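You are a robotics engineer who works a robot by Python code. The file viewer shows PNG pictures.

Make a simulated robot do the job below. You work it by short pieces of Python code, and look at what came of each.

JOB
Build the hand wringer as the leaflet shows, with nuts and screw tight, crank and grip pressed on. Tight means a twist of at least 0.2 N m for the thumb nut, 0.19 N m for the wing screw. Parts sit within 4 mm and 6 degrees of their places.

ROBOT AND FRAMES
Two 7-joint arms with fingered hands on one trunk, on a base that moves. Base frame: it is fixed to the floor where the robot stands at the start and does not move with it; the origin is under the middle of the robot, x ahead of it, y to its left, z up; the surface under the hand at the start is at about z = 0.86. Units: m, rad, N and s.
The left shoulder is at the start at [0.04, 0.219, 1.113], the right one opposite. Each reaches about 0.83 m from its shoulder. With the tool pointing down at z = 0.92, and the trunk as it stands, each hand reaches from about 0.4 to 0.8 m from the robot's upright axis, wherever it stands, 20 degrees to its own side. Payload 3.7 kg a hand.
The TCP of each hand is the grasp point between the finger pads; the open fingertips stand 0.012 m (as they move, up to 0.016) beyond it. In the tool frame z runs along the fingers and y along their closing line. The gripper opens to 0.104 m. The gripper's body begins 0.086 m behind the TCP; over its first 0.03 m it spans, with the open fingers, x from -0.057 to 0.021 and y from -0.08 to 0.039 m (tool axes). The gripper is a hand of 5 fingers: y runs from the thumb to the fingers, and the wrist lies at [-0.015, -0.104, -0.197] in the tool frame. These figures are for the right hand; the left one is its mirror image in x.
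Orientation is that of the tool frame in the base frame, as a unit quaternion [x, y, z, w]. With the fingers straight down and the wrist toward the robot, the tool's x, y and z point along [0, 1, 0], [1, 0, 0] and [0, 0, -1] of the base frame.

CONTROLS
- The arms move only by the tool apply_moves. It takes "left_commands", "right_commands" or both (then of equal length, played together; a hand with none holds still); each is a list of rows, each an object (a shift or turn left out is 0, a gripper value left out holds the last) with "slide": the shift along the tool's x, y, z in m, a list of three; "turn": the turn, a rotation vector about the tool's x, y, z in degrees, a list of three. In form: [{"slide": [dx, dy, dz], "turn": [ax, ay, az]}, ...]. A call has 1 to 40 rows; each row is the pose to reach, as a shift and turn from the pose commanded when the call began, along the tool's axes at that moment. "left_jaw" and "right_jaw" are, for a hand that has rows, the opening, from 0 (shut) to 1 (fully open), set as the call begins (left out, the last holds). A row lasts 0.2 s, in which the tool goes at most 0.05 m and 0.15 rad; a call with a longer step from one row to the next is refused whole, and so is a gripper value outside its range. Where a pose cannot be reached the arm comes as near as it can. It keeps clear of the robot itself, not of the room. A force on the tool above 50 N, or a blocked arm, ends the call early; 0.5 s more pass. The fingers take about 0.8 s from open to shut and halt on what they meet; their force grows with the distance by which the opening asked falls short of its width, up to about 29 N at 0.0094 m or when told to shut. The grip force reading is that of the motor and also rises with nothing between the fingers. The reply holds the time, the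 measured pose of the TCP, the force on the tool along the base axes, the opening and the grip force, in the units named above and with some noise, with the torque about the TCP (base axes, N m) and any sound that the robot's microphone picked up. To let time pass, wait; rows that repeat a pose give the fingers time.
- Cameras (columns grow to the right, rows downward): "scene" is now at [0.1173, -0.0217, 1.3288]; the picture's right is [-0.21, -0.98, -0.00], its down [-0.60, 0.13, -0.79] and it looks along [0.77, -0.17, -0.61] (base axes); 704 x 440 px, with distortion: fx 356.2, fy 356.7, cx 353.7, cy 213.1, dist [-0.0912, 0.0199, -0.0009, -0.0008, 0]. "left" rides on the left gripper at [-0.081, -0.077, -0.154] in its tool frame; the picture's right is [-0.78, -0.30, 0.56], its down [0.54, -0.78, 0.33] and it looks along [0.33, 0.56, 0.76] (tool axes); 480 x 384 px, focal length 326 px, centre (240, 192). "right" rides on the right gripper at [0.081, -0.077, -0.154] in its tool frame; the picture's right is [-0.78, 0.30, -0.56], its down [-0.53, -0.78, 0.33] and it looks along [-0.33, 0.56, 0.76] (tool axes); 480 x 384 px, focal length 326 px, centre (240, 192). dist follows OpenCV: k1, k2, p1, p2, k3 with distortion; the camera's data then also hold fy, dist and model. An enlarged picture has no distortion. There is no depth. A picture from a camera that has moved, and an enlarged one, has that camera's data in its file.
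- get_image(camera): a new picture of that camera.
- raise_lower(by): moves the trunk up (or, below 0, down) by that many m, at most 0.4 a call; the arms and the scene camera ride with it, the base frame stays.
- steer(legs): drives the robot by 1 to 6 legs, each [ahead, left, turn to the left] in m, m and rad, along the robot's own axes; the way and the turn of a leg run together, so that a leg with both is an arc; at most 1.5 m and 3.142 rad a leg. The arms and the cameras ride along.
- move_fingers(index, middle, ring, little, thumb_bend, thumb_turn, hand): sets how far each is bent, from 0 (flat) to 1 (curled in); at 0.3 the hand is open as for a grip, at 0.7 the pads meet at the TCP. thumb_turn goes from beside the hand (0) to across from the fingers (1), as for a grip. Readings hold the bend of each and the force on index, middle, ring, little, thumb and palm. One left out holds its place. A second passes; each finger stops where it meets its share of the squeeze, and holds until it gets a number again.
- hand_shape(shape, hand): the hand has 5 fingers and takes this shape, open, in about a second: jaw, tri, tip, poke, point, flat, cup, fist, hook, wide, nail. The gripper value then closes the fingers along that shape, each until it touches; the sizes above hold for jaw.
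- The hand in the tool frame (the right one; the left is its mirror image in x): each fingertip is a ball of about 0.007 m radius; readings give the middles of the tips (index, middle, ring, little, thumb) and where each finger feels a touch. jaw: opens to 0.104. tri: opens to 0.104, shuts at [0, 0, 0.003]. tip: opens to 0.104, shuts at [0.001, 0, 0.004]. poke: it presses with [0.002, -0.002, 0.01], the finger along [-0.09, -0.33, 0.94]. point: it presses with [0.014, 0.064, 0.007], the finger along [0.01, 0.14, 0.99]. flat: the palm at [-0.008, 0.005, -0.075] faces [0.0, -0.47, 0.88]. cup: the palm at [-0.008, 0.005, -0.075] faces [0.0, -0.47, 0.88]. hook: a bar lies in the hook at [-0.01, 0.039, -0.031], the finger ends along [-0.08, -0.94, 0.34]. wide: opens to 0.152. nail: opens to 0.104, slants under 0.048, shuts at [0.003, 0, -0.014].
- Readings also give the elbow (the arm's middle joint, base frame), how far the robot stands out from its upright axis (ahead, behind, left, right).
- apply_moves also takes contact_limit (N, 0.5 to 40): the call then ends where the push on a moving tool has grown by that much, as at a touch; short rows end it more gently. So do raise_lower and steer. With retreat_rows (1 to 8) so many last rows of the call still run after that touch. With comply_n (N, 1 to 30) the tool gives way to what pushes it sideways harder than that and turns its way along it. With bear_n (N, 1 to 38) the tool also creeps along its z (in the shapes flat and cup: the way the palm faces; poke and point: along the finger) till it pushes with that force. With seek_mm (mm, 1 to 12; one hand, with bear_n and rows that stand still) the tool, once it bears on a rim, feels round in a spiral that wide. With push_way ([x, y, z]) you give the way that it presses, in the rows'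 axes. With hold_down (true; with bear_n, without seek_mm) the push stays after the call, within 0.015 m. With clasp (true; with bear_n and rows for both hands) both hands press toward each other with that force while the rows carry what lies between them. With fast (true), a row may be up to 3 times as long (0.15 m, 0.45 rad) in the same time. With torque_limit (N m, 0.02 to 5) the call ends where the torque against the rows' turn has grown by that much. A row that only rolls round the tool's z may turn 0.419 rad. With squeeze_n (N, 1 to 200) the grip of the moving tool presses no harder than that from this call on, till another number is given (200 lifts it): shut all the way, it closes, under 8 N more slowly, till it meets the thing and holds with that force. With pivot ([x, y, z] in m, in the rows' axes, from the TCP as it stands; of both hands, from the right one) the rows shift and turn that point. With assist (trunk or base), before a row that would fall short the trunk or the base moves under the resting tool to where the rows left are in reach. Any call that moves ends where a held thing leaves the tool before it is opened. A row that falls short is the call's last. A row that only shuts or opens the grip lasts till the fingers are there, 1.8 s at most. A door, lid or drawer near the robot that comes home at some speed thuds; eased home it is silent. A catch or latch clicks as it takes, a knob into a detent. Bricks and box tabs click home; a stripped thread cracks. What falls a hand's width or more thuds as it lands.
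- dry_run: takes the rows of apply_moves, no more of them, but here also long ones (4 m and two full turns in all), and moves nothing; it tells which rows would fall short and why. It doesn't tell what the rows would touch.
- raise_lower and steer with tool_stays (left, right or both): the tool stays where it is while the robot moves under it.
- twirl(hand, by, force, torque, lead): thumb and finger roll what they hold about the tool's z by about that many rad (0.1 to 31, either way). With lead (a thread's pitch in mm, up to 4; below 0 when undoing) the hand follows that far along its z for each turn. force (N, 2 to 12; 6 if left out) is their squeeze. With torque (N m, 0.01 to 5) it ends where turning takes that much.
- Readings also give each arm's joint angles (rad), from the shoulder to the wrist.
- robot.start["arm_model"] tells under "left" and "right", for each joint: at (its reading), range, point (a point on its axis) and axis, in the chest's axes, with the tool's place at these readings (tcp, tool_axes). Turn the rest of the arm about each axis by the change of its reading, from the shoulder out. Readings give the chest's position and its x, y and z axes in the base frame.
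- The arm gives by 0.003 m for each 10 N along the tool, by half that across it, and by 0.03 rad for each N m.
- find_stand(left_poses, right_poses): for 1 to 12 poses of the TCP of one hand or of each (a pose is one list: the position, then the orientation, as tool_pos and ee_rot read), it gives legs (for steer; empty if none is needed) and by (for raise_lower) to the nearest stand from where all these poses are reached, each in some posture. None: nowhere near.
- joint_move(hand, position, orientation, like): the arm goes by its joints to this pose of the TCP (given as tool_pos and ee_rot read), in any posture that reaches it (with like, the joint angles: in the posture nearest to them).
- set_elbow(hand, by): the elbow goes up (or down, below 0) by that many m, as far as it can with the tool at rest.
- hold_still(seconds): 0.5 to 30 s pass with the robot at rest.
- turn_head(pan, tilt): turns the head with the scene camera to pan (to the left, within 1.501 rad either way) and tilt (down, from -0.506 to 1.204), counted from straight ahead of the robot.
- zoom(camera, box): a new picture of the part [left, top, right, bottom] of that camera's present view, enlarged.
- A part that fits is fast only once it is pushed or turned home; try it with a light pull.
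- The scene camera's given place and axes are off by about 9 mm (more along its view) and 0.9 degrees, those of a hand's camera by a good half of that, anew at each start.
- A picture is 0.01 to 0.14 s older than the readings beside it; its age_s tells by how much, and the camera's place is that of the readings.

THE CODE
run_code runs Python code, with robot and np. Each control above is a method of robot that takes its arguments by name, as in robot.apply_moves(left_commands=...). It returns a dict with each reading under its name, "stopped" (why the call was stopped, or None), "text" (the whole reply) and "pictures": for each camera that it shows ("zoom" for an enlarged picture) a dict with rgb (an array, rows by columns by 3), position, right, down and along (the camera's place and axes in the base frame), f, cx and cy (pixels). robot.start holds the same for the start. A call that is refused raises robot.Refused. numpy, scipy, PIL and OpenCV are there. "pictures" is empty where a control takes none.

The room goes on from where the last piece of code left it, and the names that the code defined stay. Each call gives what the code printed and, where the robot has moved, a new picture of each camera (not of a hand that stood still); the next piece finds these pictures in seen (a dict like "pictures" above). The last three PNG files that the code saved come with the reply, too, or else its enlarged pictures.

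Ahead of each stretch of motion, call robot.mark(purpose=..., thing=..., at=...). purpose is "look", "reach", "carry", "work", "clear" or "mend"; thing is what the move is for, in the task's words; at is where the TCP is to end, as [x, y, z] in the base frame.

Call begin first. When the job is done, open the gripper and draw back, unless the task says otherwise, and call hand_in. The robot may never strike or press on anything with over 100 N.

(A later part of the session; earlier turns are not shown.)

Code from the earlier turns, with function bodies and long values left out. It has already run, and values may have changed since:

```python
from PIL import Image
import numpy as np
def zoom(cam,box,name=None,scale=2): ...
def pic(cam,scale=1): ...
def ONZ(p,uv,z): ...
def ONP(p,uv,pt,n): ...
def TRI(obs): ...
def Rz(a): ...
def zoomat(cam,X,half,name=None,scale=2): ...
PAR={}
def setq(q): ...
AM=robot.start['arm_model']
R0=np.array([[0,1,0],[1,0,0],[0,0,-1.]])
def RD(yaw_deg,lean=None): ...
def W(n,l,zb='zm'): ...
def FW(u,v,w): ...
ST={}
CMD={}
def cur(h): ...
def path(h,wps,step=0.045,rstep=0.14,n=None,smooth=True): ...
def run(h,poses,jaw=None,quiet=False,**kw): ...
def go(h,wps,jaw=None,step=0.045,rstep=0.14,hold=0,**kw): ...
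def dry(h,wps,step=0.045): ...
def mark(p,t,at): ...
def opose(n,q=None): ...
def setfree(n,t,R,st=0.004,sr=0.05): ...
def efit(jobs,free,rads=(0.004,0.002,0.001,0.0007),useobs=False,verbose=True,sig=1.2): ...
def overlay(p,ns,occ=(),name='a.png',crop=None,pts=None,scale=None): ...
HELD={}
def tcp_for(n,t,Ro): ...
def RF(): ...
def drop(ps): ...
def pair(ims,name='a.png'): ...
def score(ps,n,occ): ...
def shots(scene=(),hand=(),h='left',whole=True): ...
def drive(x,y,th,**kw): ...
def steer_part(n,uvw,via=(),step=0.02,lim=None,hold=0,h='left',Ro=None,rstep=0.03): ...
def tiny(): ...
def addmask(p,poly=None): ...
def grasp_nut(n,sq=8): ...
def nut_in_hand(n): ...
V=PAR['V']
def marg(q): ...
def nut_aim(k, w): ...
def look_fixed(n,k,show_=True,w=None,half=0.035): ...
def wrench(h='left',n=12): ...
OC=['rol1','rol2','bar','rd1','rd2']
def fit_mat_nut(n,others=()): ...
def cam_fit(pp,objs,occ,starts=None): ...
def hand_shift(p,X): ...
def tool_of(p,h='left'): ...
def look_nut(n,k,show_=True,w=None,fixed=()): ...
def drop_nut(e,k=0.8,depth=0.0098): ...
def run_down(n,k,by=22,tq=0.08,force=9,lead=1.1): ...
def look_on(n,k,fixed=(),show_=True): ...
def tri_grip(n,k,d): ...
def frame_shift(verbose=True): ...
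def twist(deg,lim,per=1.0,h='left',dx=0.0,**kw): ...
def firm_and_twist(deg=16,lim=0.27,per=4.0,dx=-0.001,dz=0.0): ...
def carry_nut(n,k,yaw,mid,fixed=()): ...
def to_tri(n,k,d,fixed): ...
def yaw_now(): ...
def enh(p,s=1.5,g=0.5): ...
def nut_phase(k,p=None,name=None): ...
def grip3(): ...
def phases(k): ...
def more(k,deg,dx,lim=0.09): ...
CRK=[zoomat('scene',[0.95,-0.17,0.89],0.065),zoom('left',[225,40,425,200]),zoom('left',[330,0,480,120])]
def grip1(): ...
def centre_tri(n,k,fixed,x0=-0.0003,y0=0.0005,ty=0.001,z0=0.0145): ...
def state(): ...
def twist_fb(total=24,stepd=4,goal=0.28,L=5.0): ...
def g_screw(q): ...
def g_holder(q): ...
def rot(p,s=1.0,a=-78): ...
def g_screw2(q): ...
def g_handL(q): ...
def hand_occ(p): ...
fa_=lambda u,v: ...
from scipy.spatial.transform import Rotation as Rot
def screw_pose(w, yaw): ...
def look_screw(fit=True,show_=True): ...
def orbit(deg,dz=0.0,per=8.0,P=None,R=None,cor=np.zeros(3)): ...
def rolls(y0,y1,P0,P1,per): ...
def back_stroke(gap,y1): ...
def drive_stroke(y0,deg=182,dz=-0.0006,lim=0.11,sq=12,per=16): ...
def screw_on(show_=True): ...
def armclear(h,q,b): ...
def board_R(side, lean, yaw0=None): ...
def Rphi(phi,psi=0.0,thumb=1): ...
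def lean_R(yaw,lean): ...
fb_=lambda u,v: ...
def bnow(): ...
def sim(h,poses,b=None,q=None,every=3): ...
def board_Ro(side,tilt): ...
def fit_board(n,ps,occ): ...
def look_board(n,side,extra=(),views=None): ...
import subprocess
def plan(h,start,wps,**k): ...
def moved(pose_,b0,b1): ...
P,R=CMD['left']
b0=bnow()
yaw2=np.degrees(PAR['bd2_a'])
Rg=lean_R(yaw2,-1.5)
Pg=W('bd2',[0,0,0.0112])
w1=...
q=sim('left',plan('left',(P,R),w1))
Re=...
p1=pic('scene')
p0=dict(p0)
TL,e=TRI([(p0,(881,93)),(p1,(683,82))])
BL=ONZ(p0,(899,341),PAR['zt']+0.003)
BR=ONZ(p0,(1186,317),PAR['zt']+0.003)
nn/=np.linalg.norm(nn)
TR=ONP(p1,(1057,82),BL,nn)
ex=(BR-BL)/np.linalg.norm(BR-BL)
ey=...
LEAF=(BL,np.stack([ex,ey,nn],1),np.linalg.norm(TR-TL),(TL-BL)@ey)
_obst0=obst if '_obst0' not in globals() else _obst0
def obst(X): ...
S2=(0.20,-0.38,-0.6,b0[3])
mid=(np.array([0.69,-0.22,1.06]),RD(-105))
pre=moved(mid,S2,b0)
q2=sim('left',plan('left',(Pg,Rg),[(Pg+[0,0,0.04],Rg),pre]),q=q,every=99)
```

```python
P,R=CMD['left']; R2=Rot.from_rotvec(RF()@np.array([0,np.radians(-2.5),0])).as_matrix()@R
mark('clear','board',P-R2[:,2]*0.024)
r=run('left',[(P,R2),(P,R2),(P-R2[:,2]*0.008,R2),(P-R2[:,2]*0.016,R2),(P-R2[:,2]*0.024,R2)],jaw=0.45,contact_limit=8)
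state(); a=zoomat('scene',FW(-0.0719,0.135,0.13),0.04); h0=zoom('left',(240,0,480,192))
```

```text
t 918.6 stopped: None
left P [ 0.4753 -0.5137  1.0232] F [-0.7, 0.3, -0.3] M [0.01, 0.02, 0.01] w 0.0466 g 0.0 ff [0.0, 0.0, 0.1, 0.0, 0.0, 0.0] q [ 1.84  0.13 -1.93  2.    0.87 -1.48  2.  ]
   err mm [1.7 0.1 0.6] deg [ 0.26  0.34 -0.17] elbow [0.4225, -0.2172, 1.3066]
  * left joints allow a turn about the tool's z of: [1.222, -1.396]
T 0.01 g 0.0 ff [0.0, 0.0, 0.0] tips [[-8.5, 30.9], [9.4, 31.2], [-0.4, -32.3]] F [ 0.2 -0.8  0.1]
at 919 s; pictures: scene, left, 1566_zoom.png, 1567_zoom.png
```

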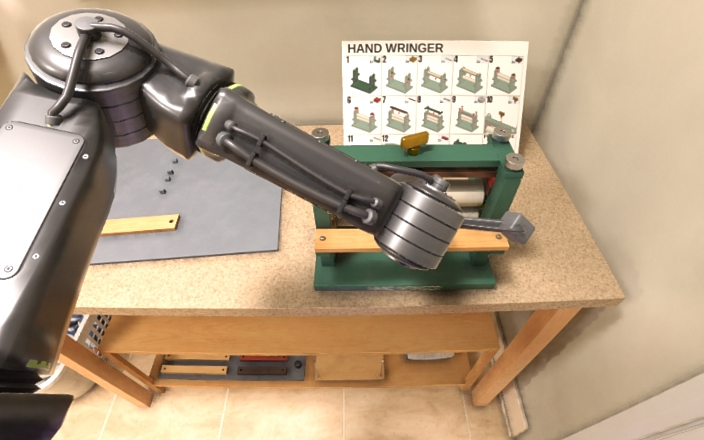

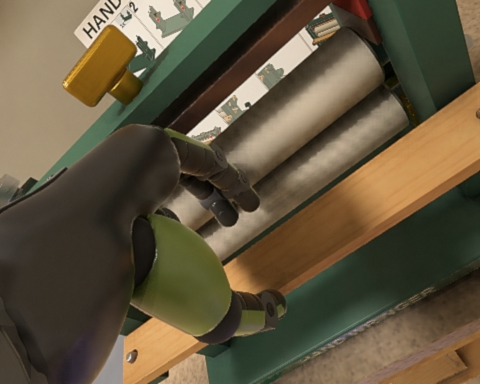

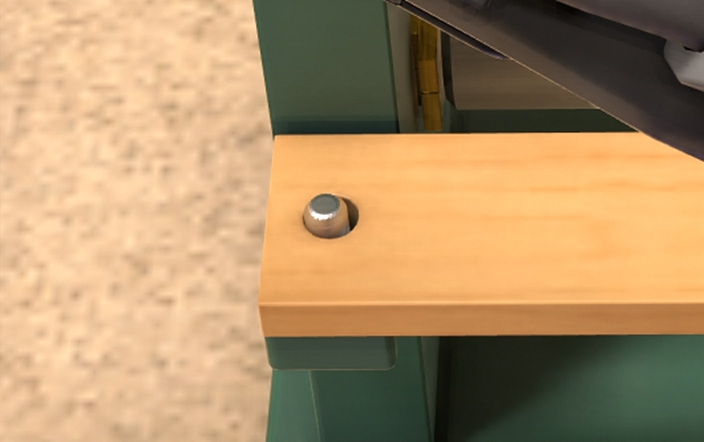

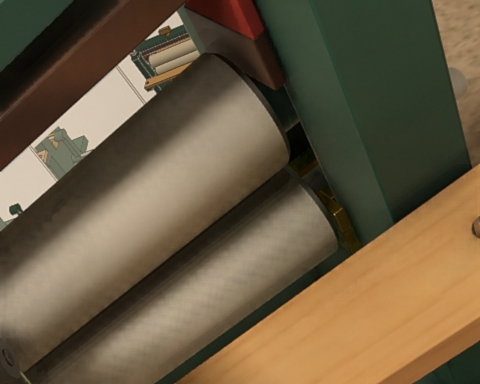

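```python
setfree('bd1',FW(-0.0719,0,0.1206),RF())
P,R=CMD['left']; n='bd2'
mark('reach','board',Pg)
w1=[(FW(-0.105,0.005,0.19),R),(FW(-0.125,0.10,0.215),board_R(-1,10)),(np.array([0.47,-0.24,1.06]),lean_R(-2,-6)),(Pg+[-0.03,-0.06,0.10],Rg),(Pg+[0,0,0.04],Rg)]
r=go('left',w1,jaw=0.47,step=0.04,hold=1)
ps=shots(hand=[(0,0,480,384),(280,60,480,220),(60,224,260,384)]); setq(PAR); hand_occ(ps[0])
for p in ps: addmask(p)
old=[PAR[n+k] for k in('_x','_y','_a')]
efit([(p,[n],['hand']) for p in ps],[n+'_x',n+'_y',n+'_a'],rads=(0.005,0.002,0.001),verbose=False); print(old,[PAR[n+k] for k in('_x','_y','_a')],score(ps,n,['hand']))
for p in ps: p.pop('mask',None)
pair([overlay(p,[n],['hand'],name=None,scale=1.0) for p in ps],'b.png'); print(tool_of(ps[0])[0]); drop(ps)
```

```text
t 923.6 stopped: None
left P [0.6557 0.1015 0.9185] F [0.0, 0.6, -0.4] M [0.0, 0.0, -0.02] w 0.0472 g 0.1 ff [0.0, 0.0, 0.0, 0.0, 0.0, 0.0] q [ 1.66  1.26 -2.13  1.12  1.82 -0.5  -0.02]
   err mm [ 1.9  1.7 -0.8] deg [ 0.22  0.45 -0.04] elbow [0.2746, 0.0883, 1.2284]
  * left joints allow a turn about the tool's z of: [0.0, 0.0]
[np.float64(0.6538168051359704), np.float64(0.0998441779378895), np.float64(0.02060287097584768)] [np.float64(0.6530250744220107), np.float64(0.09909816332973372), np.float64(0.02110076083656332)] 0.9829077531812468
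[0.6537 0.1009 0.9189]
at 924 s; pictures: scene, left, b.png
```

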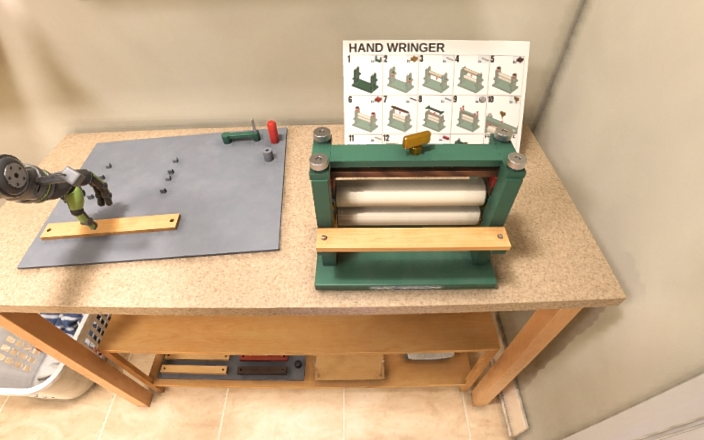

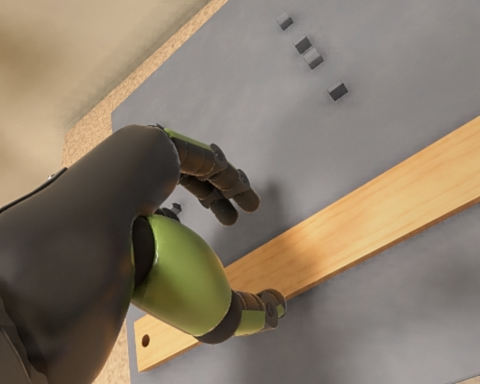

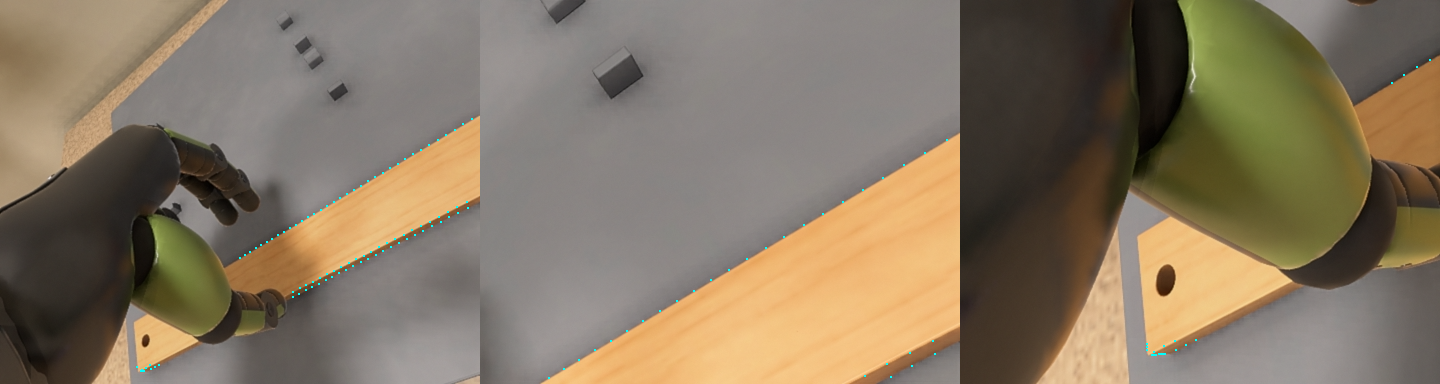

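```python
CRK.append(zoomat('scene',[0.945,-0.175,0.89],0.075))
Pg=W('bd2',[0,0,0.0112]); Rg=lean_R(np.degrees(PAR['bd2_a']),-1.5)
r=go('left',[(Pg+[-0.0003,-0.001,0.012],Rg)],step=0.03,quiet=True)
r=go('left',[(Pg+[-0.0003,-0.001,-0.001],Rg)],step=0.004,hold=1,contact_limit=2.5); state()
P,R=CMD['left']; print(cur('left')[0]-Pg)
```

```text
t 925.8 stopped: stopped in row 5 (left hand): the force on the tool changed by as much as was asked; the commanded pose now lies on the row's line, as far along as the tool got
left P [0.654  0.0984 0.8809] F [1.0, -0.2, 0.2] M [-0.01, 0.04, 0.02] w 0.0472 g 0.1 ff [0.0, 0.1, 0.0, 0.0, 0.8, 0.1] q [ 1.54  1.22 -2.1   1.08  1.88 -0.41 -0.05]
   err mm [1.3 0.3 2.6] deg [ 0.22  0.45 -0.07] elbow [0.2878, 0.0769, 1.2128]
  * left_touch: [-, -, -, -, [-0.0037, -0.0356, 0.0127]]
  * left joints allow a turn about the tool's z of: [0.0, 0.0]
  * stopped in row 5 (left hand): the force on the tool changed by as much as was asked; the commanded pose now lies on the row's line, as far along as the tool got
T 0.02 g 0.1 ff [0.0, 0.1, 0.8] tips [[-8.5, 30.9], [9.4, 31.2], [-0.4, -32.3]] F [-0.2  1.  -0.2]
[ 0.001  -0.0007  0.0016]
at 926 s; pictures: scene, left, 1575_zoom.png
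```

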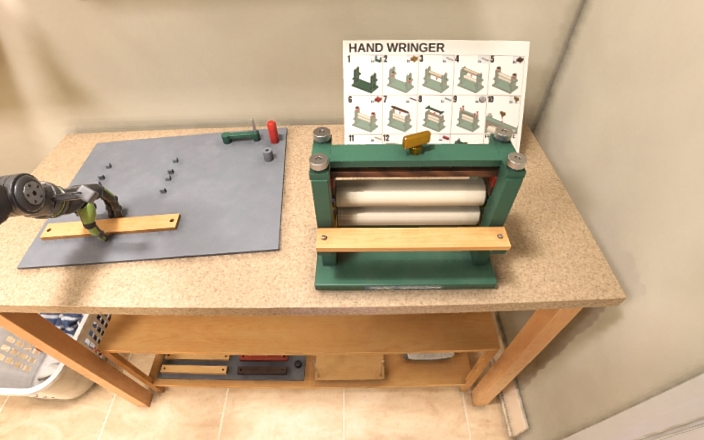

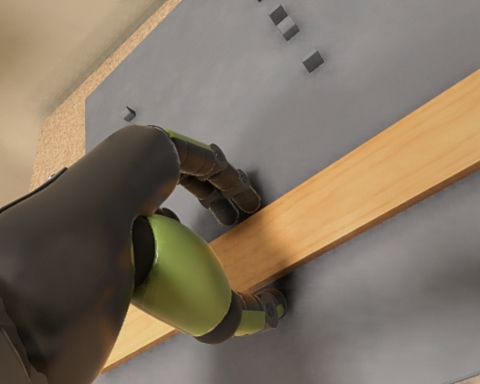

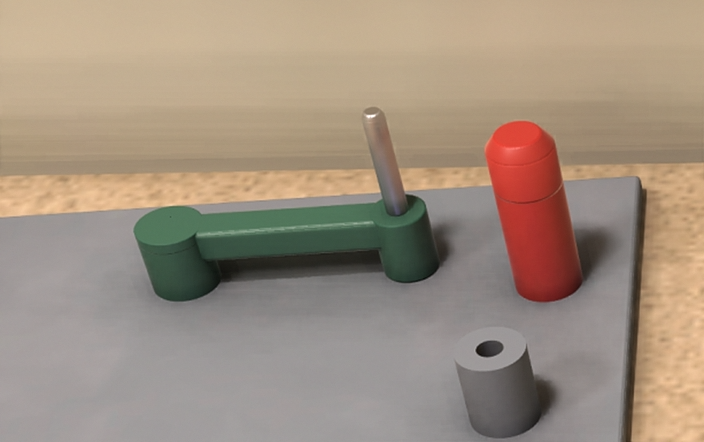

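```python
P,R=CMD['left']; Pm,_=cur('left'); Pq=P+np.array([0,0,-0.0004])
r=run('left',[(Pq,R)],jaw=0.0,squeeze_n=20); state()
mark('carry','board',FW(0.085,0,0.155))
r=go('left',[(Pq+[0,0,0.008],R),(Pq+[-0.004,-0.002,0.03],R)],step=0.01,hold=1); state()
def inhand(n,boxes=[(0,0,480,384),(280,40,480,200),(60,264,210,384)],scene=()):
    ps=shots(scene=scene,hand=boxes); setq(PAR); Hc=[p for p in ps if p['cam']=='left']; P,R=tool_of(Hc[0]); hand_occ(Hc[0])
    for p in Hc: addmask(p)
    setfree(n,P+R@HELD[n][0],R@HELD[n][1]); t0,R0_=opose(n); best=None
    for dz in(0,0.025,-0.025,0.05,-0.05):
        setfree(n,t0,R0_@Rz(dz),np.array([0.002,0.0007,0.002]),0.03); efit([(p,[n],['hand']) for p in ps],[n+'_d*'],rads=(0.003,0.0015,0.0008,0.0005),verbose=False); s_=score(ps,n,['hand'])
        if best is None or s_>best[0]: best=(s_,opose(n))
    setfree(n,*best[1]); t,Ro=opose(n); HELD[n]=(R.T@(t-P),R.T@Ro)
    for p in ps: p.pop('mask',None)
    pair([overlay(p,[n],['hand'],name=None,scale=1.0) for p in Hc],'b.png')
    if scene: pair([overlay(p,[n],['hand'],name=None,scale=0.95) for p in ps if p['cam']=='scene'],'a.png')
    drop(ps); print('score %.2f'%best[0],HELD[n][0],'rot vs square',np.round(np.degrees(Rot.from_matrix(HELD[n][1]@R0).as_rotvec()),2))
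HELD[n]=(np.array([-0.001,-0.001,0.0125]),R.T@Rz(PAR['bd2_a']))
Pm,Rm=cur('left'); inhand(n,scene=[(Pm+[0,-0.13,-0.01],0.04),(Pm+[0,0.13,-0.01],0.04)])
```

```text
t 927.2 stopped: None
left P [0.6539 0.0986 0.8807] F [-0.8, -0.2, -0.2] M [-0.01, 0.04, 0.0] w 0.0318 g 20.2 ff [10.3, 8.7, 0.1, 0.0, 19.9, 0.1] q [ 1.54  1.22 -2.1   1.08  1.88 -0.41 -0.05]
   err mm [-0.1  0.2  0.2] deg [-0.08 -0.08 -0.  ] elbow [0.2878, 0.0769, 1.2128]
  * left_touch: [[-0.008, 0.0189, 0.0031], [0.0087, 0.0189, 0.0042], -, -, [-0.0003, -0.0202, 0.0037]]
  * left joints allow a turn about the tool's z of: [0.0, 0.0]
T 0.00 g 20.2 ff [10.3, 8.7, 19.9] tips [[-8.1, 22.9], [9.5, 22.3], [-0.2, -26.4]] F [-0.2 -0.8  0.2]
t 928.8 stopped: None
left P [0.6494 0.0959 0.9107] F [-0.2, -0.7, -1.1] M [0.01, 0.03, -0.01] w 0.0317 g 20.3 ff [10.4, 9.0, 0.0, 0.1, 19.1, 0.0] q [ 1.65  1.28 -2.12  1.18  1.74 -0.48  0.06]
   err mm [-0.6 -0.5  0.2] deg [-0.08 -0.08 -0.  ] elbow [0.272, 0.0876, 1.2235]
  * left_touch: [[-0.008, 0.0196, 0.0044], [0.0094, 0.0191, 0.0039], -, -, [0.0008, -0.0208, 0.0028]]
  * left joints allow a turn about the tool's z of: [0.0, 0.0]
T -0.01 g 20.3 ff [10.4, 9.0, 19.1] tips [[-8.1, 22.9], [9.5, 22.3], [-0.2, -26.4]] F [-0.7 -0.2  1.1]
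score 0.89 [ 0.0005 -0.0011  0.0138] rot vs square [0.73 0.84 0.16]
at 929 s; pictures: scene, left, b.png, a.png
```

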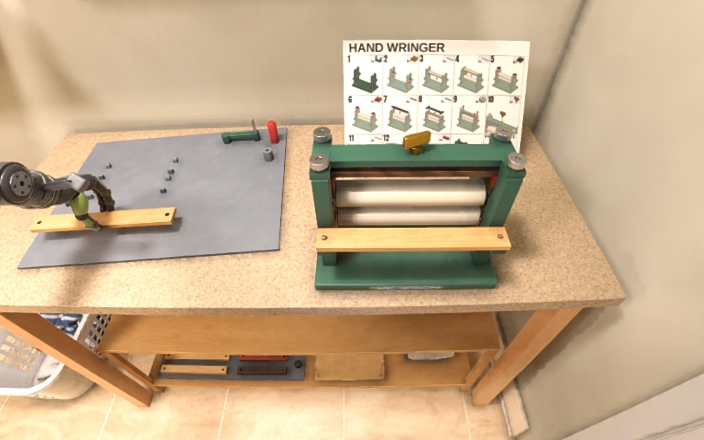

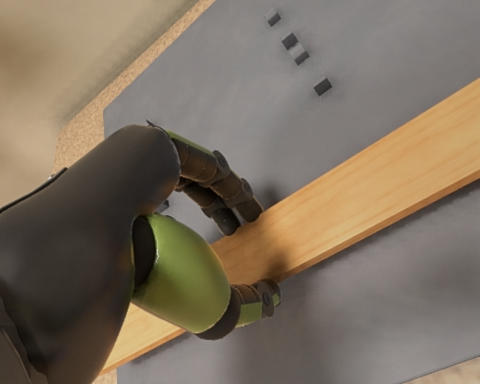

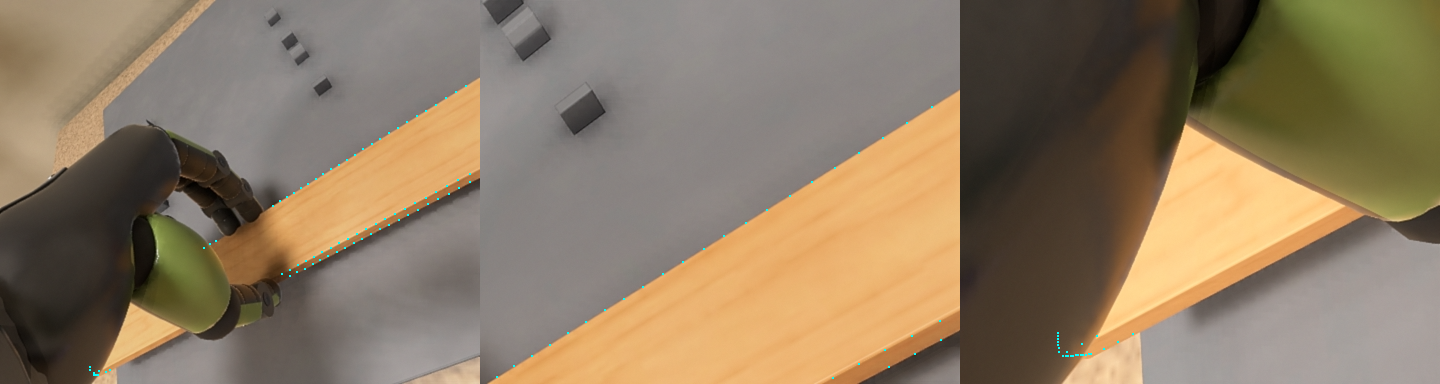

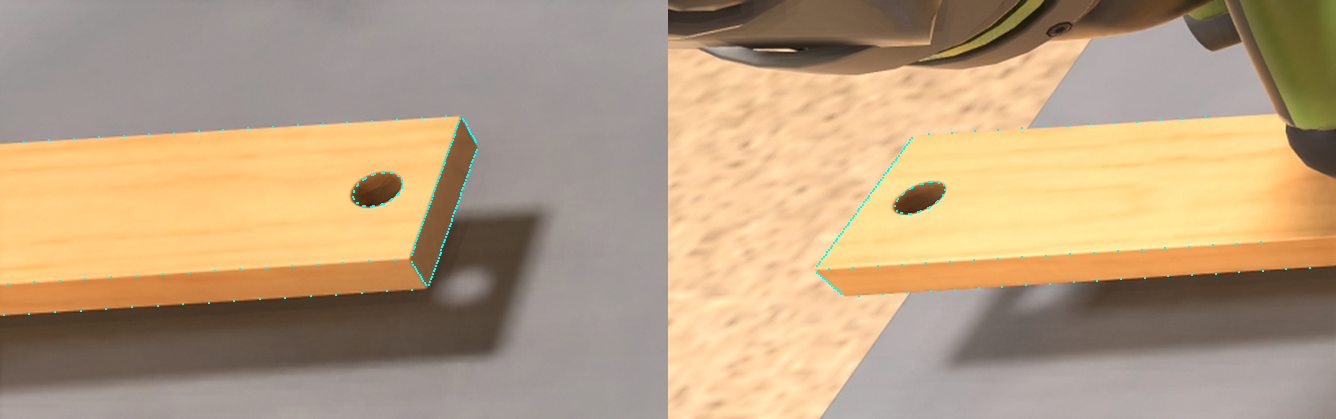

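```python
b0=bnow(); S2=(0.20,-0.38,-0.6,b0[3]); mid=(np.array([0.71,-0.20,1.06]),RD(-100)); pre=moved(mid,S2,b0); print(pre[0])
mark('carry','board',FW(0.088,0,0.157))
r=go('left',[(np.array([0.60,0.07,0.96]),RD(-14)),pre],step=0.035,rstep=0.11); state()
r=drive(*S2[:3]); state(); print(bnow())
```

```text
[ 0.4268 -0.0215  1.06  ]
t 931.9 stopped: None
left P [ 0.4237 -0.0185  1.0577] F [0.1, 0.2, -1.3] M [-0.03, 0.02, 0.01] w 0.0315 g 20.1 ff [9.6, 9.6, 0.0, 0.0, 19.2, 0.1] q [ 1.93  1.78 -1.75  1.83  2.11 -1.44 -1.08]
   err mm [-3.1  3.  -2.3] deg [ 0.11  0.01 -0.05] elbow [0.1249, 0.1281, 1.2057]
  * left_touch: [[-0.0094, 0.0189, 0.0036], [0.0088, 0.0187, 0.005], -, -, [0.0007, -0.0215, 0.0034]]
  * left joints allow a turn about the tool's z of: [2.269, -2.443]
T 0.01 g 20.1 ff [9.6, 9.6, 19.2] tips [[-8.6, 23.1], [9.2, 23.8], [1.0, -26.9]] F [ 0.1 -0.2  1.3]
stand [0.2003, -0.3802, -0.608] None L [ 0.7096 -0.2019  1.0579] out [0.382, 0.298, 0.601, 0.429]
T 0.00 g 20.0 ff [9.9, 9.0, 18.8] tips [[-8.6, 23.1], [8.9, 22.5], [0.7, -26.0]] F [-0.5  0.3  0.5]
(0.2003, -0.3802, -0.608, 1.2242)
at 934 s; pictures: scene, right, left
```

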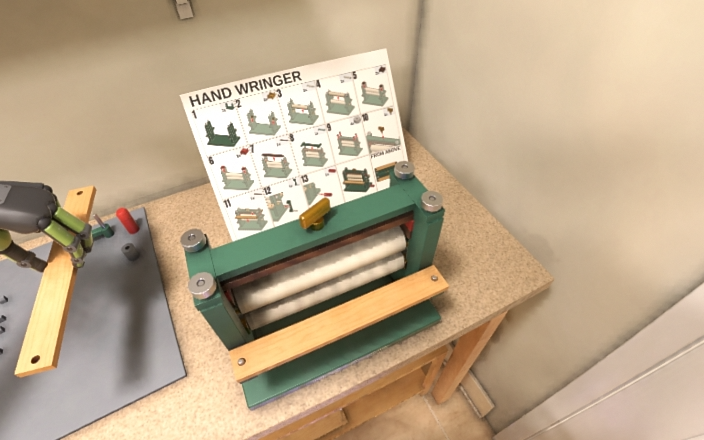

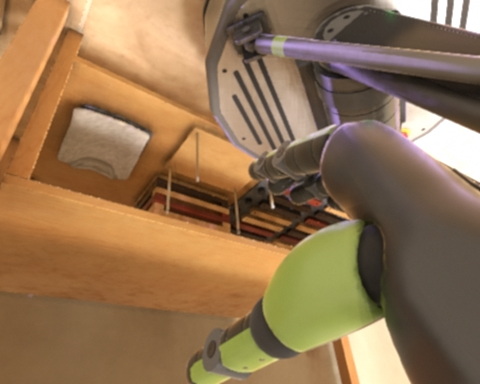

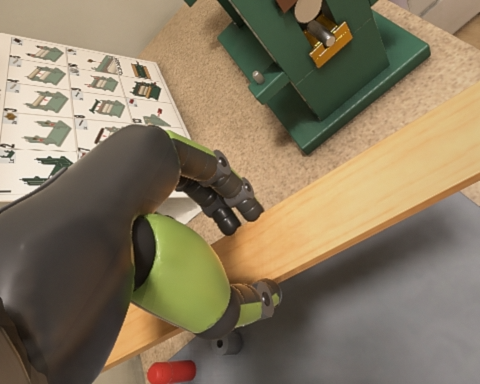

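```python
print(frame_shift())
inhand(n,boxes=[(0,0,480,384),(280,60,480,220),(60,264,210,384)])
def bclear(poses,n):
    g=np.array([[x,y,z] for x in(-0.02,0.02) for y in np.linspace(-0.1515,0.1515,31) for z in(0,0.0093)])
    for i,(P_,R_) in enumerate(poses):
        X=(g@HELD[n][1].T+HELD[n][0])@R_.T+P_; print(i,np.round(RF().T@(P_-FW(0,0,0)),3),{k:round(float(v.min()),3) for k,v in obst(X).items() if v.min()<0.09})
Rob=board_Ro(1,7)@Rz(np.pi); Ph,Rh=tcp_for(n,FW(0.088,0,0.146),Rob); print(Ph,np.degrees(np.arctan2(Rh[1,1],Rh[0,1])))
w2=[(FW(0.135,0.17,0.185),RD(-150)),(FW(0.115,0.045,0.172),board_R(1,7,-175)),(Ph,Rh)]
ps=path('left',w2,0.03,0.1); bclear(ps,n); q3=sim('left',ps,every=4); dry('left',w2)
```

```text
scene correction at frame corners mm [[-0.4, 0.1, 0.2], [-0.2, 0.1, 0.3], [-0.2, 0.2, 0.2]]
None
score 0.82 [ 0.0007 -0.0012  0.0141] rot vs square [0.59 0.74 0.59]
[ 0.6388 -0.5269  1.0245] 176.33431593978477
0 [0.135 0.312 0.193] {}
1 [0.135 0.294 0.192] {}
2 [0.135 0.275 0.191] {}
3 [0.135 0.257 0.19 ] {'leaf': 0.078}
4 [0.135 0.239 0.189] {'frame': 0.087, 'leaf': 0.071}
5 [0.135 0.221 0.188] {'frame': 0.073, 'leaf': 0.059}
6 [0.135 0.203 0.187] {'frame': 0.061, 'leaf': 0.061}
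7 [0.135 0.185 0.186] {'frame': 0.051, 'leaf': 0.069}
8 [0.134 0.165 0.184] {'frame': 0.043, 'leaf': 0.078}
9 [0.131 0.142 0.182] {'frame': 0.037, 'leaf': 0.088}
10 [0.127 0.119 0.18 ] {'frame': 0.033}
11 [0.123 0.096 0.177] {'frame': 0.031}
12 [0.119 0.073 0.175] {'frame': 0.029}
13 [0.114 0.049 0.172] {'frame': 0.026}
14 [0.103 0.025 0.166] {'frame': 0.021}
15 [0.089 0.    0.16 ] {'frame': 0.015}
3 [ 0.7  -0.27  1.05] [ 1.89  1.51 -1.82  1.77  2.22 -1.45 -1.3 ] 0.000 [0.57 0.02 1.23] {}
7 [ 0.7  -0.35  1.05] [ 1.83  1.2  -1.84  1.65  2.31 -1.5  -1.53] 0.000 [ 0.63 -0.06  1.25] {}
11 [ 0.68 -0.43  1.04] [ 1.73  0.84 -1.81  1.43  2.4  -1.62 -1.76] 0.000 [ 0.67 -0.16  1.26] {}
15 [ 0.64 -0.53  1.02] [ 1.65  0.48 -1.79  1.19  2.43 -1.72 -1.9 ] 0.000 [ 0.67 -0.28  1.24] {'frame': 0.09}
every row is in reach
left fingertips at the last pose, as now bent (base frame): [[0.617, -0.517, 1.023], [0.616, -0.535, 1.023], [0.65, -0.554, 1.088], [0.652, -0.566, 1.092], [0.665, -0.529, 1.018]]
at 934 s; pictures: scene, b.png
```

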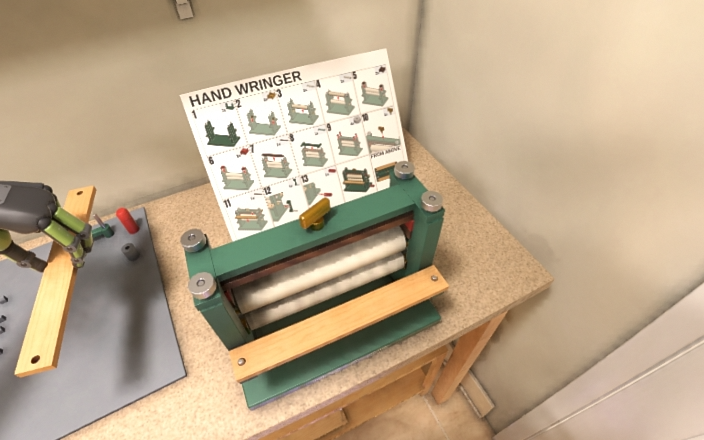

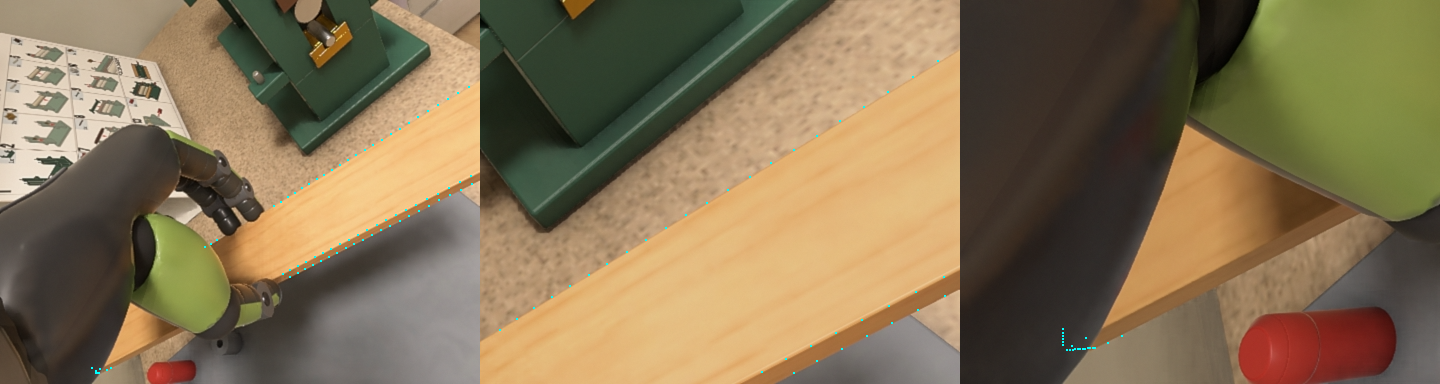

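```python
pl=pic('scene'); LF=[zoom('scene',(222,160,332,236)),zoom('scene',(320,130,420,200))]
pair([Image.fromarray(np.asarray(p['rgb']).astype('uint8')) for p in LF],'c.png')
Ph,Rh=tcp_for(n,FW(0.090,0,0.146),Rob); mark('carry','board',Ph)
w2=[(FW(0.138,0.17,0.185),RD(-150)),(FW(0.118,0.045,0.174),board_R(1,7,-175)),(Ph,Rh)]
r=go('left',w2,step=0.025,rstep=0.085,hold=1); state()
def look_back(n,boxes=[(0,0,480,384),(300,0,480,144),(60,264,210,384),(280,100,480,260)],views=None):
    side=1; u=0.0719
    ps=shots(scene=views or [],hand=boxes); setq(PAR)
    S=[p for p in ps if p['cam']=='scene']; Hc=[p for p in ps if p['cam']=='left']
    P,R=tool_of(Hc[0]); hand_occ(Hc[0]); setfree(n,P+R@HELD[n][0],R@HELD[n][1]); occ=OC+[n,'hand','bd1']
    for p in Hc: addmask(p)
    s1=cam_fit(Hc,['F','rol2','rol1','beam'],occ); s0=cam_fit(S,['F','beam','rol2','rol1','bd1'],occ,[(0,0)]) if S else 0
    Pv=hand_shift(Hc[0],P); setfree('hand',Pv,R); setfree(n,Pv+R@HELD[n][0],R@HELD[n][1]); t0,R0_=opose(n); best=None; oc2=['hand','F','beam']+OC
    for dz in(0,0.02,-0.02,0.045,-0.045):
        setfree(n,t0,R0_@Rz(dz),np.array([0.002,0.001,0.0015]),0.03); efit([(p,[n],oc2) for p in ps],[n+'_d*'],rads=(0.003,0.0015,0.0008,0.0005),verbose=False); s_=score(ps,n,oc2)
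        if best is None or s_>best[0]: best=(s_,opose(n))
    setfree(n,*best[1]); t,Ro=opose(n); HELD[n]=(R.T@(t-Pv),R.T@Ro)
    E=[RF().T@(t+Ro@np.array([0,-k*V,0])-FW(u,k*V,0.1206)) for k in(1,-1)]
    c,_=armclear('left',np.array(ST['left_joint angles']),bnow())
    print('scores %.2f %.2f %.2f'%(best[0],s1,s0),'left hole',np.round(E[0]*1000,1),'right hole',np.round(E[1]*1000,1),'rot',np.round(np.degrees(Rot.from_matrix(RF().T@Ro@Rz(np.pi)).as_rotvec()),2),'fit-cmd',np.round(RF().T@(Pv-CMD['left'][0])*1000,1),'held',HELD[n][0],{k:round(float(v),3) for k,v in c.items() if v<0.06})
    for p in ps: p.pop('mask',None)
    pts=[FW(u,k*V,w) for k in(1,-1) for w in(0.1206,0.1326)]
    if S: pair([overlay(p,['F',n],occ+['beam'],name=None,scale=0.95) for p in S[:2]],'a.png')
    ims=[overlay(p,['F',n,'rol1','rol2'],occ,name=None,scale=1.0,pts=pts) for p in Hc]; pair(ims[:3],'b.png')
    drop(ps); return E
E=look_back(n)
```

```text
t 939.3 stopped: None
left P [ 0.6408 -0.5284  1.0255] F [-0.1, 0.4, -0.4] M [-0.04, 0.01, -0.04] w 0.0314 g 19.9 ff [9.8, 8.9, 0.0, 0.0, 18.6, 0.0] q [ 1.63  0.5  -1.75  1.2   2.4  -1.72 -1.89]
   err mm [-0.  -1.3  1. ] deg [ 0.06 -0.26 -0.1 ] elbow [0.6745, -0.2816, 1.2441]
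  * left_touch: [[-0.0087, 0.019, 0.0039], [0.0088, 0.0187, 0.0044], -, -, [0.0001, -0.0217, 0.003]]
  * left joints allow a turn about the tool's z of: [1.222, -1.92]
T -0.04 g 19.9 ff [9.8, 8.9, 18.6] tips [[-8.6, 23.1], [8.9, 22.5], [0.7, -26.0]] F [-0.4  0.1  0.4]
scores 1.00 0.79 0.00 left hole [18.2  0.8 28.9] right hole [17.4  0.8 26. ] rot [ 0.6   5.52 -0.15] fit-cmd [-1.1  0.7  1.4] held [ 0.0006 -0.0019  0.0133] {}
at 939 s; pictures: scene, left, c.png, b.png
```

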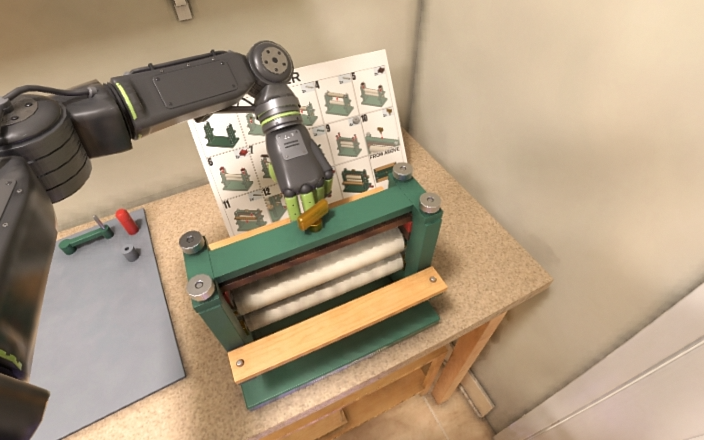

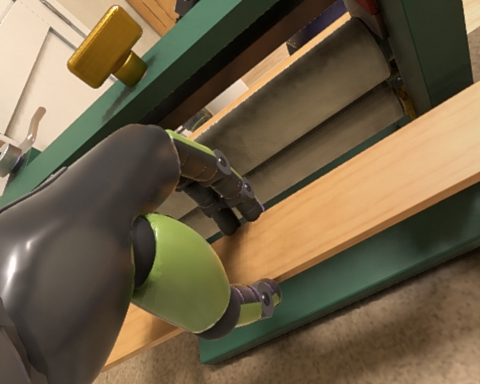

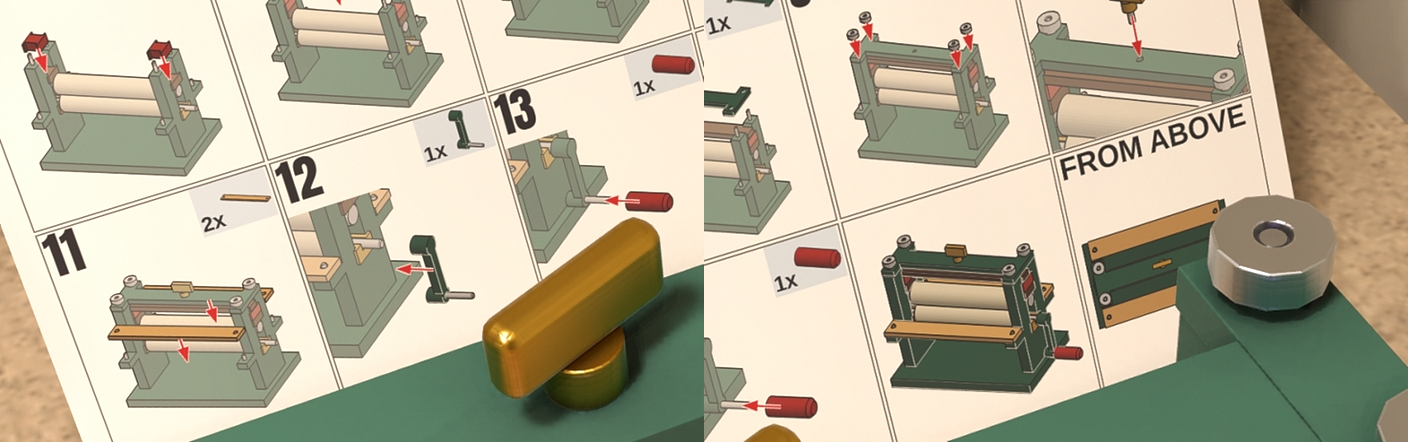

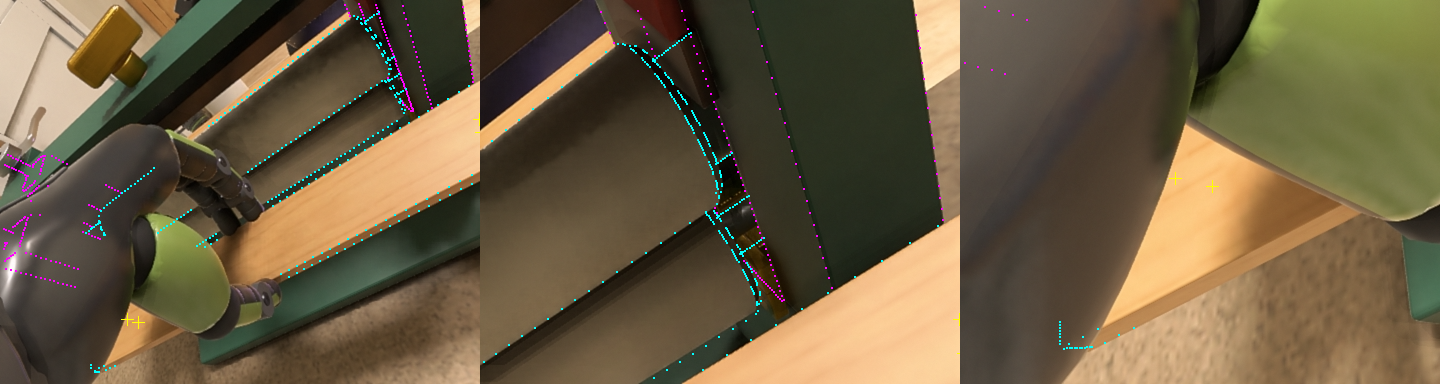

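```python
Rob=board_Ro(1,6.5)@Rz(np.pi)
mark('carry','board',FW(0.0719,0,0.148))
r=steer_part(n,(0.0725,0,0.1362),via=[(0.078,0,0.1415)],step=0.005,lim=4,hold=1,Ro=Rob,rstep=0.02)
state(); E=look_back(n,views=[(FW(0.08,0.135,0.135),0.05),(FW(0.08,-0.135,0.135),0.05),(FW(0,0,0.13),0.18)])
```

```text
t 941.0 stopped: None
left P [ 0.6235 -0.5272  1.0148] F [0.4, -0.1, -1.5] M [-0.02, -0.03, -0.01] w 0.0309 g 20.1 ff [11.2, 9.1, 0.1, 0.1, 20.4, 0.1] q [ 1.61  0.52 -1.74  1.27  2.4  -1.67 -1.87]
   err mm [-0.3 -0.8  2.2] deg [-0.04 -0.29 -0.24] elbow [0.671, -0.2707, 1.2353]
  * left_touch: [[-0.0087, 0.0192, 0.0045], [0.0087, 0.0188, 0.0044], -, -, [-0.002, -0.0211, 0.0029]]
  * left joints allow a turn about the tool's z of: [1.396, -1.745]
T -0.01 g 20.1 ff [11.2, 9.1, 20.4] tips [[-8.6, 23.1], [9.6, 23.9], [-1.5, -25.4]] F [ 0.1 -0.6  1.4]
scores 0.98 0.74 0.65 left hole [-1.2  0.5 17.2] right hole [ 4.4  0.6 19.3] rot [-0.5   5.58  1.12] fit-cmd [-0.2  1.3  3.5] held [ 0.0006 -0.0019  0.0127] {}
at 941 s; pictures: scene, left, a.png, b.png
```

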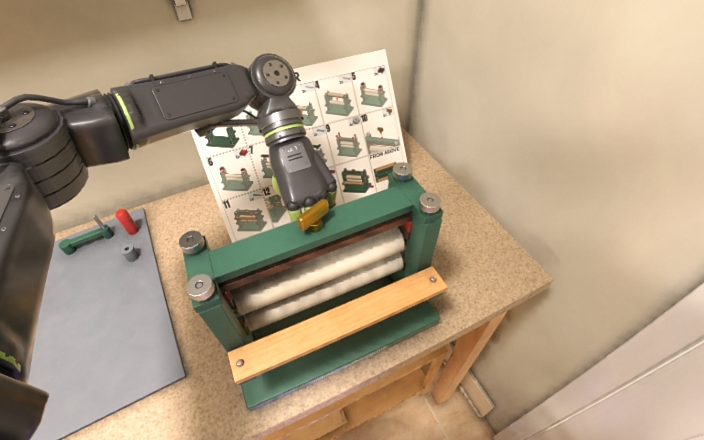

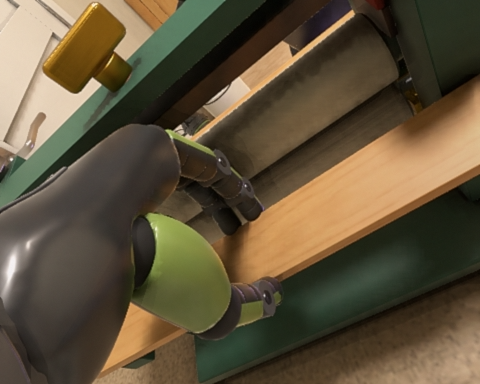

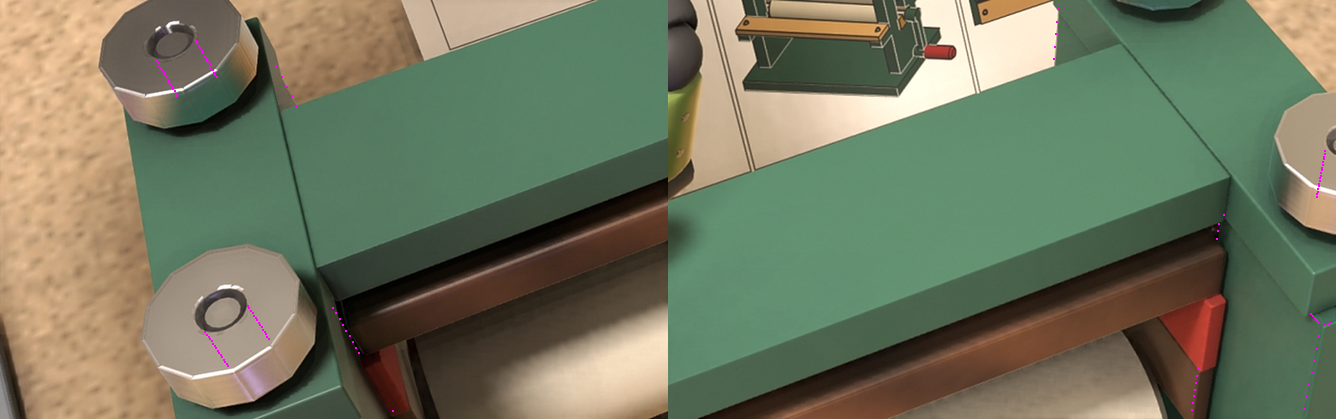

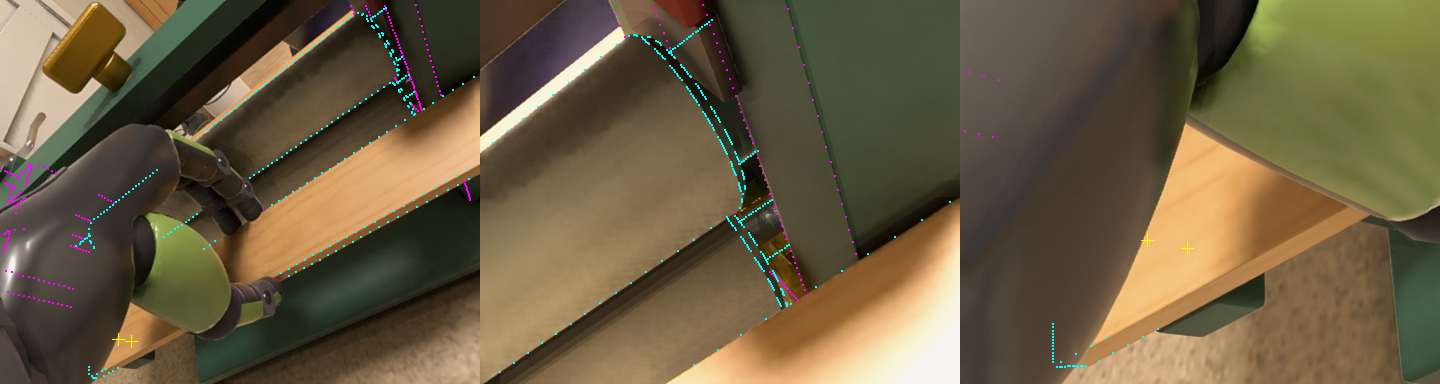

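```python
HELD[n][0][0]=-0.0002; t,Ro=opose(n); setfree(n,t+cur('left')[1][:,0]*(-0.0008),Ro)
r=steer_part(n,(0.0719,0,0.1342),step=0.003,lim=4,hold=1,Ro=Rob,rstep=0.01)
state(); E=look_back(n)
```

```text
t 942.2 stopped: None
left P [ 0.6237 -0.5281  1.0077] F [0.1, 0.6, -1.5] M [0.0, -0.02, -0.01] w 0.0304 g 20.2 ff [11.0, 8.5, 0.1, 0.0, 19.7, 0.1] q [ 1.62  0.5  -1.78  1.24  2.43 -1.68 -1.9 ]
   err mm [ 1.5 -0.3 -0.2] deg [0.01 0.03 0.14] elbow [0.6723, -0.2804, 1.2281]
  * left_touch: [[-0.0099, 0.0185, 0.004], [0.0091, 0.0189, 0.0045], -, -, [-0.0015, -0.0216, 0.0027]]
  * left joints allow a turn about the tool's z of: [1.396, -1.745]
T -0.01 g 20.2 ff [11.0, 8.5, 19.7] tips [[-8.6, 23.1], [9.6, 23.9], [-1.5, -25.4]] F [-0.6 -0.3  1.5]
scores 0.99 0.72 0.00 left hole [ 0.7  0.9 13. ] right hole [-0.4  0.9  9.8] rot [ 0.67  6.4  -0.2 ] fit-cmd [0.1 2.1 1.2] held [-0.0002 -0.0019  0.0126] {}
at 942 s; pictures: scene, left, b.png
```

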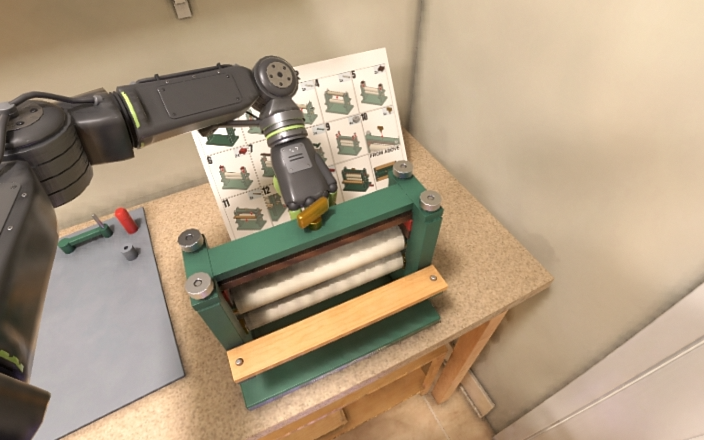

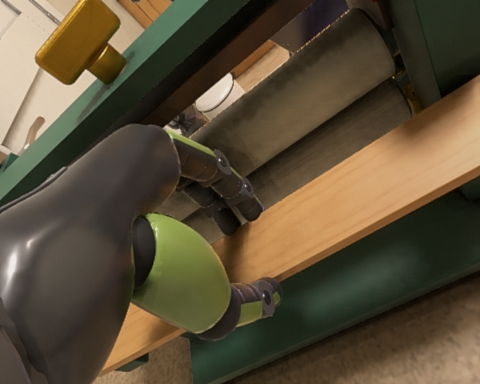

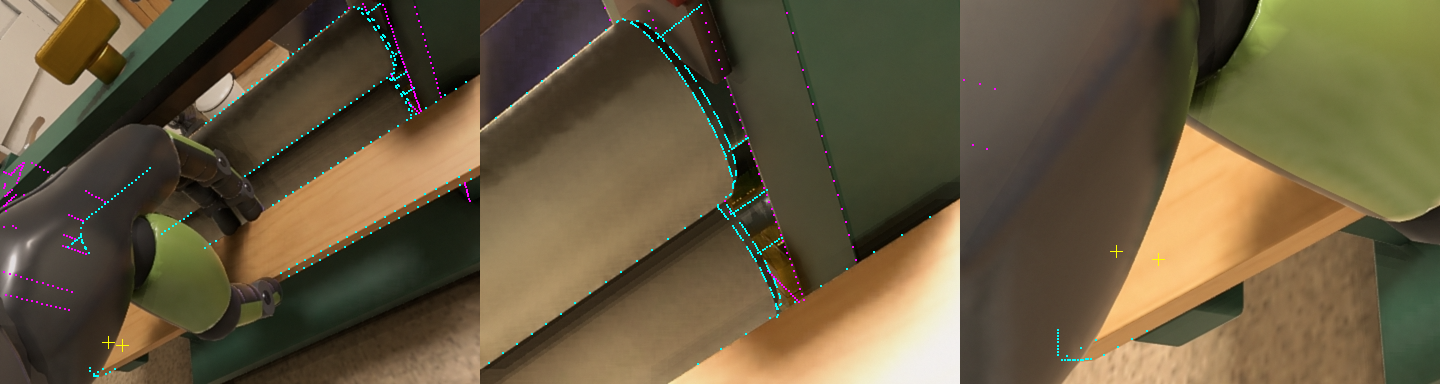

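```python
mark('carry','board',FW(0.0719,0,0.136))
r=steer_part(n,(0.0719,0.0003,0.1235),step=0.002,lim=5,hold=1,Ro=board_Ro(1,7)@Rz(np.pi),rstep=0.01)
state(); E=look_back(n)
```

```text
t 943.6 stopped: None
left P [ 0.6229 -0.5269  1.0006] F [-1.0, 3.1, 0.9] M [-0.04, -0.02, 0.01] w 0.0304 g 19.8 ff [11.4, 8.9, 0.1, 0.0, 19.5, 0.0] q [ 1.59  0.5  -1.77  1.24  2.43 -1.67 -1.91]
   err mm [0.7 1.3 1.2] deg [ 0.09 -0.02  0.12] elbow [0.6747, -0.277, 1.2255]
  * left_touch: [[-0.0093, 0.0185, 0.0043], [0.0086, 0.0185, 0.004], -, -, [-0.0001, -0.0203, 0.0028]]
  * left joints allow a turn about the tool's z of: [1.396, -1.745]
T 0.01 g 19.8 ff [11.4, 8.9, 19.5] tips [[-9.3, 23.9], [9.6, 23.9], [0.3, -24.9]] F [-3.   1.4 -0.7]
scores 1.00 0.77 0.00 left hole [-0.6  1.1  4.2] right hole [-0.6  1.1  3. ] rot [0.25 6.8  0.02] fit-cmd [-0.6  3.   1.3] held [-0.0002 -0.0019  0.0121] {}
at 944 s; pictures: scene, left, b.png
```

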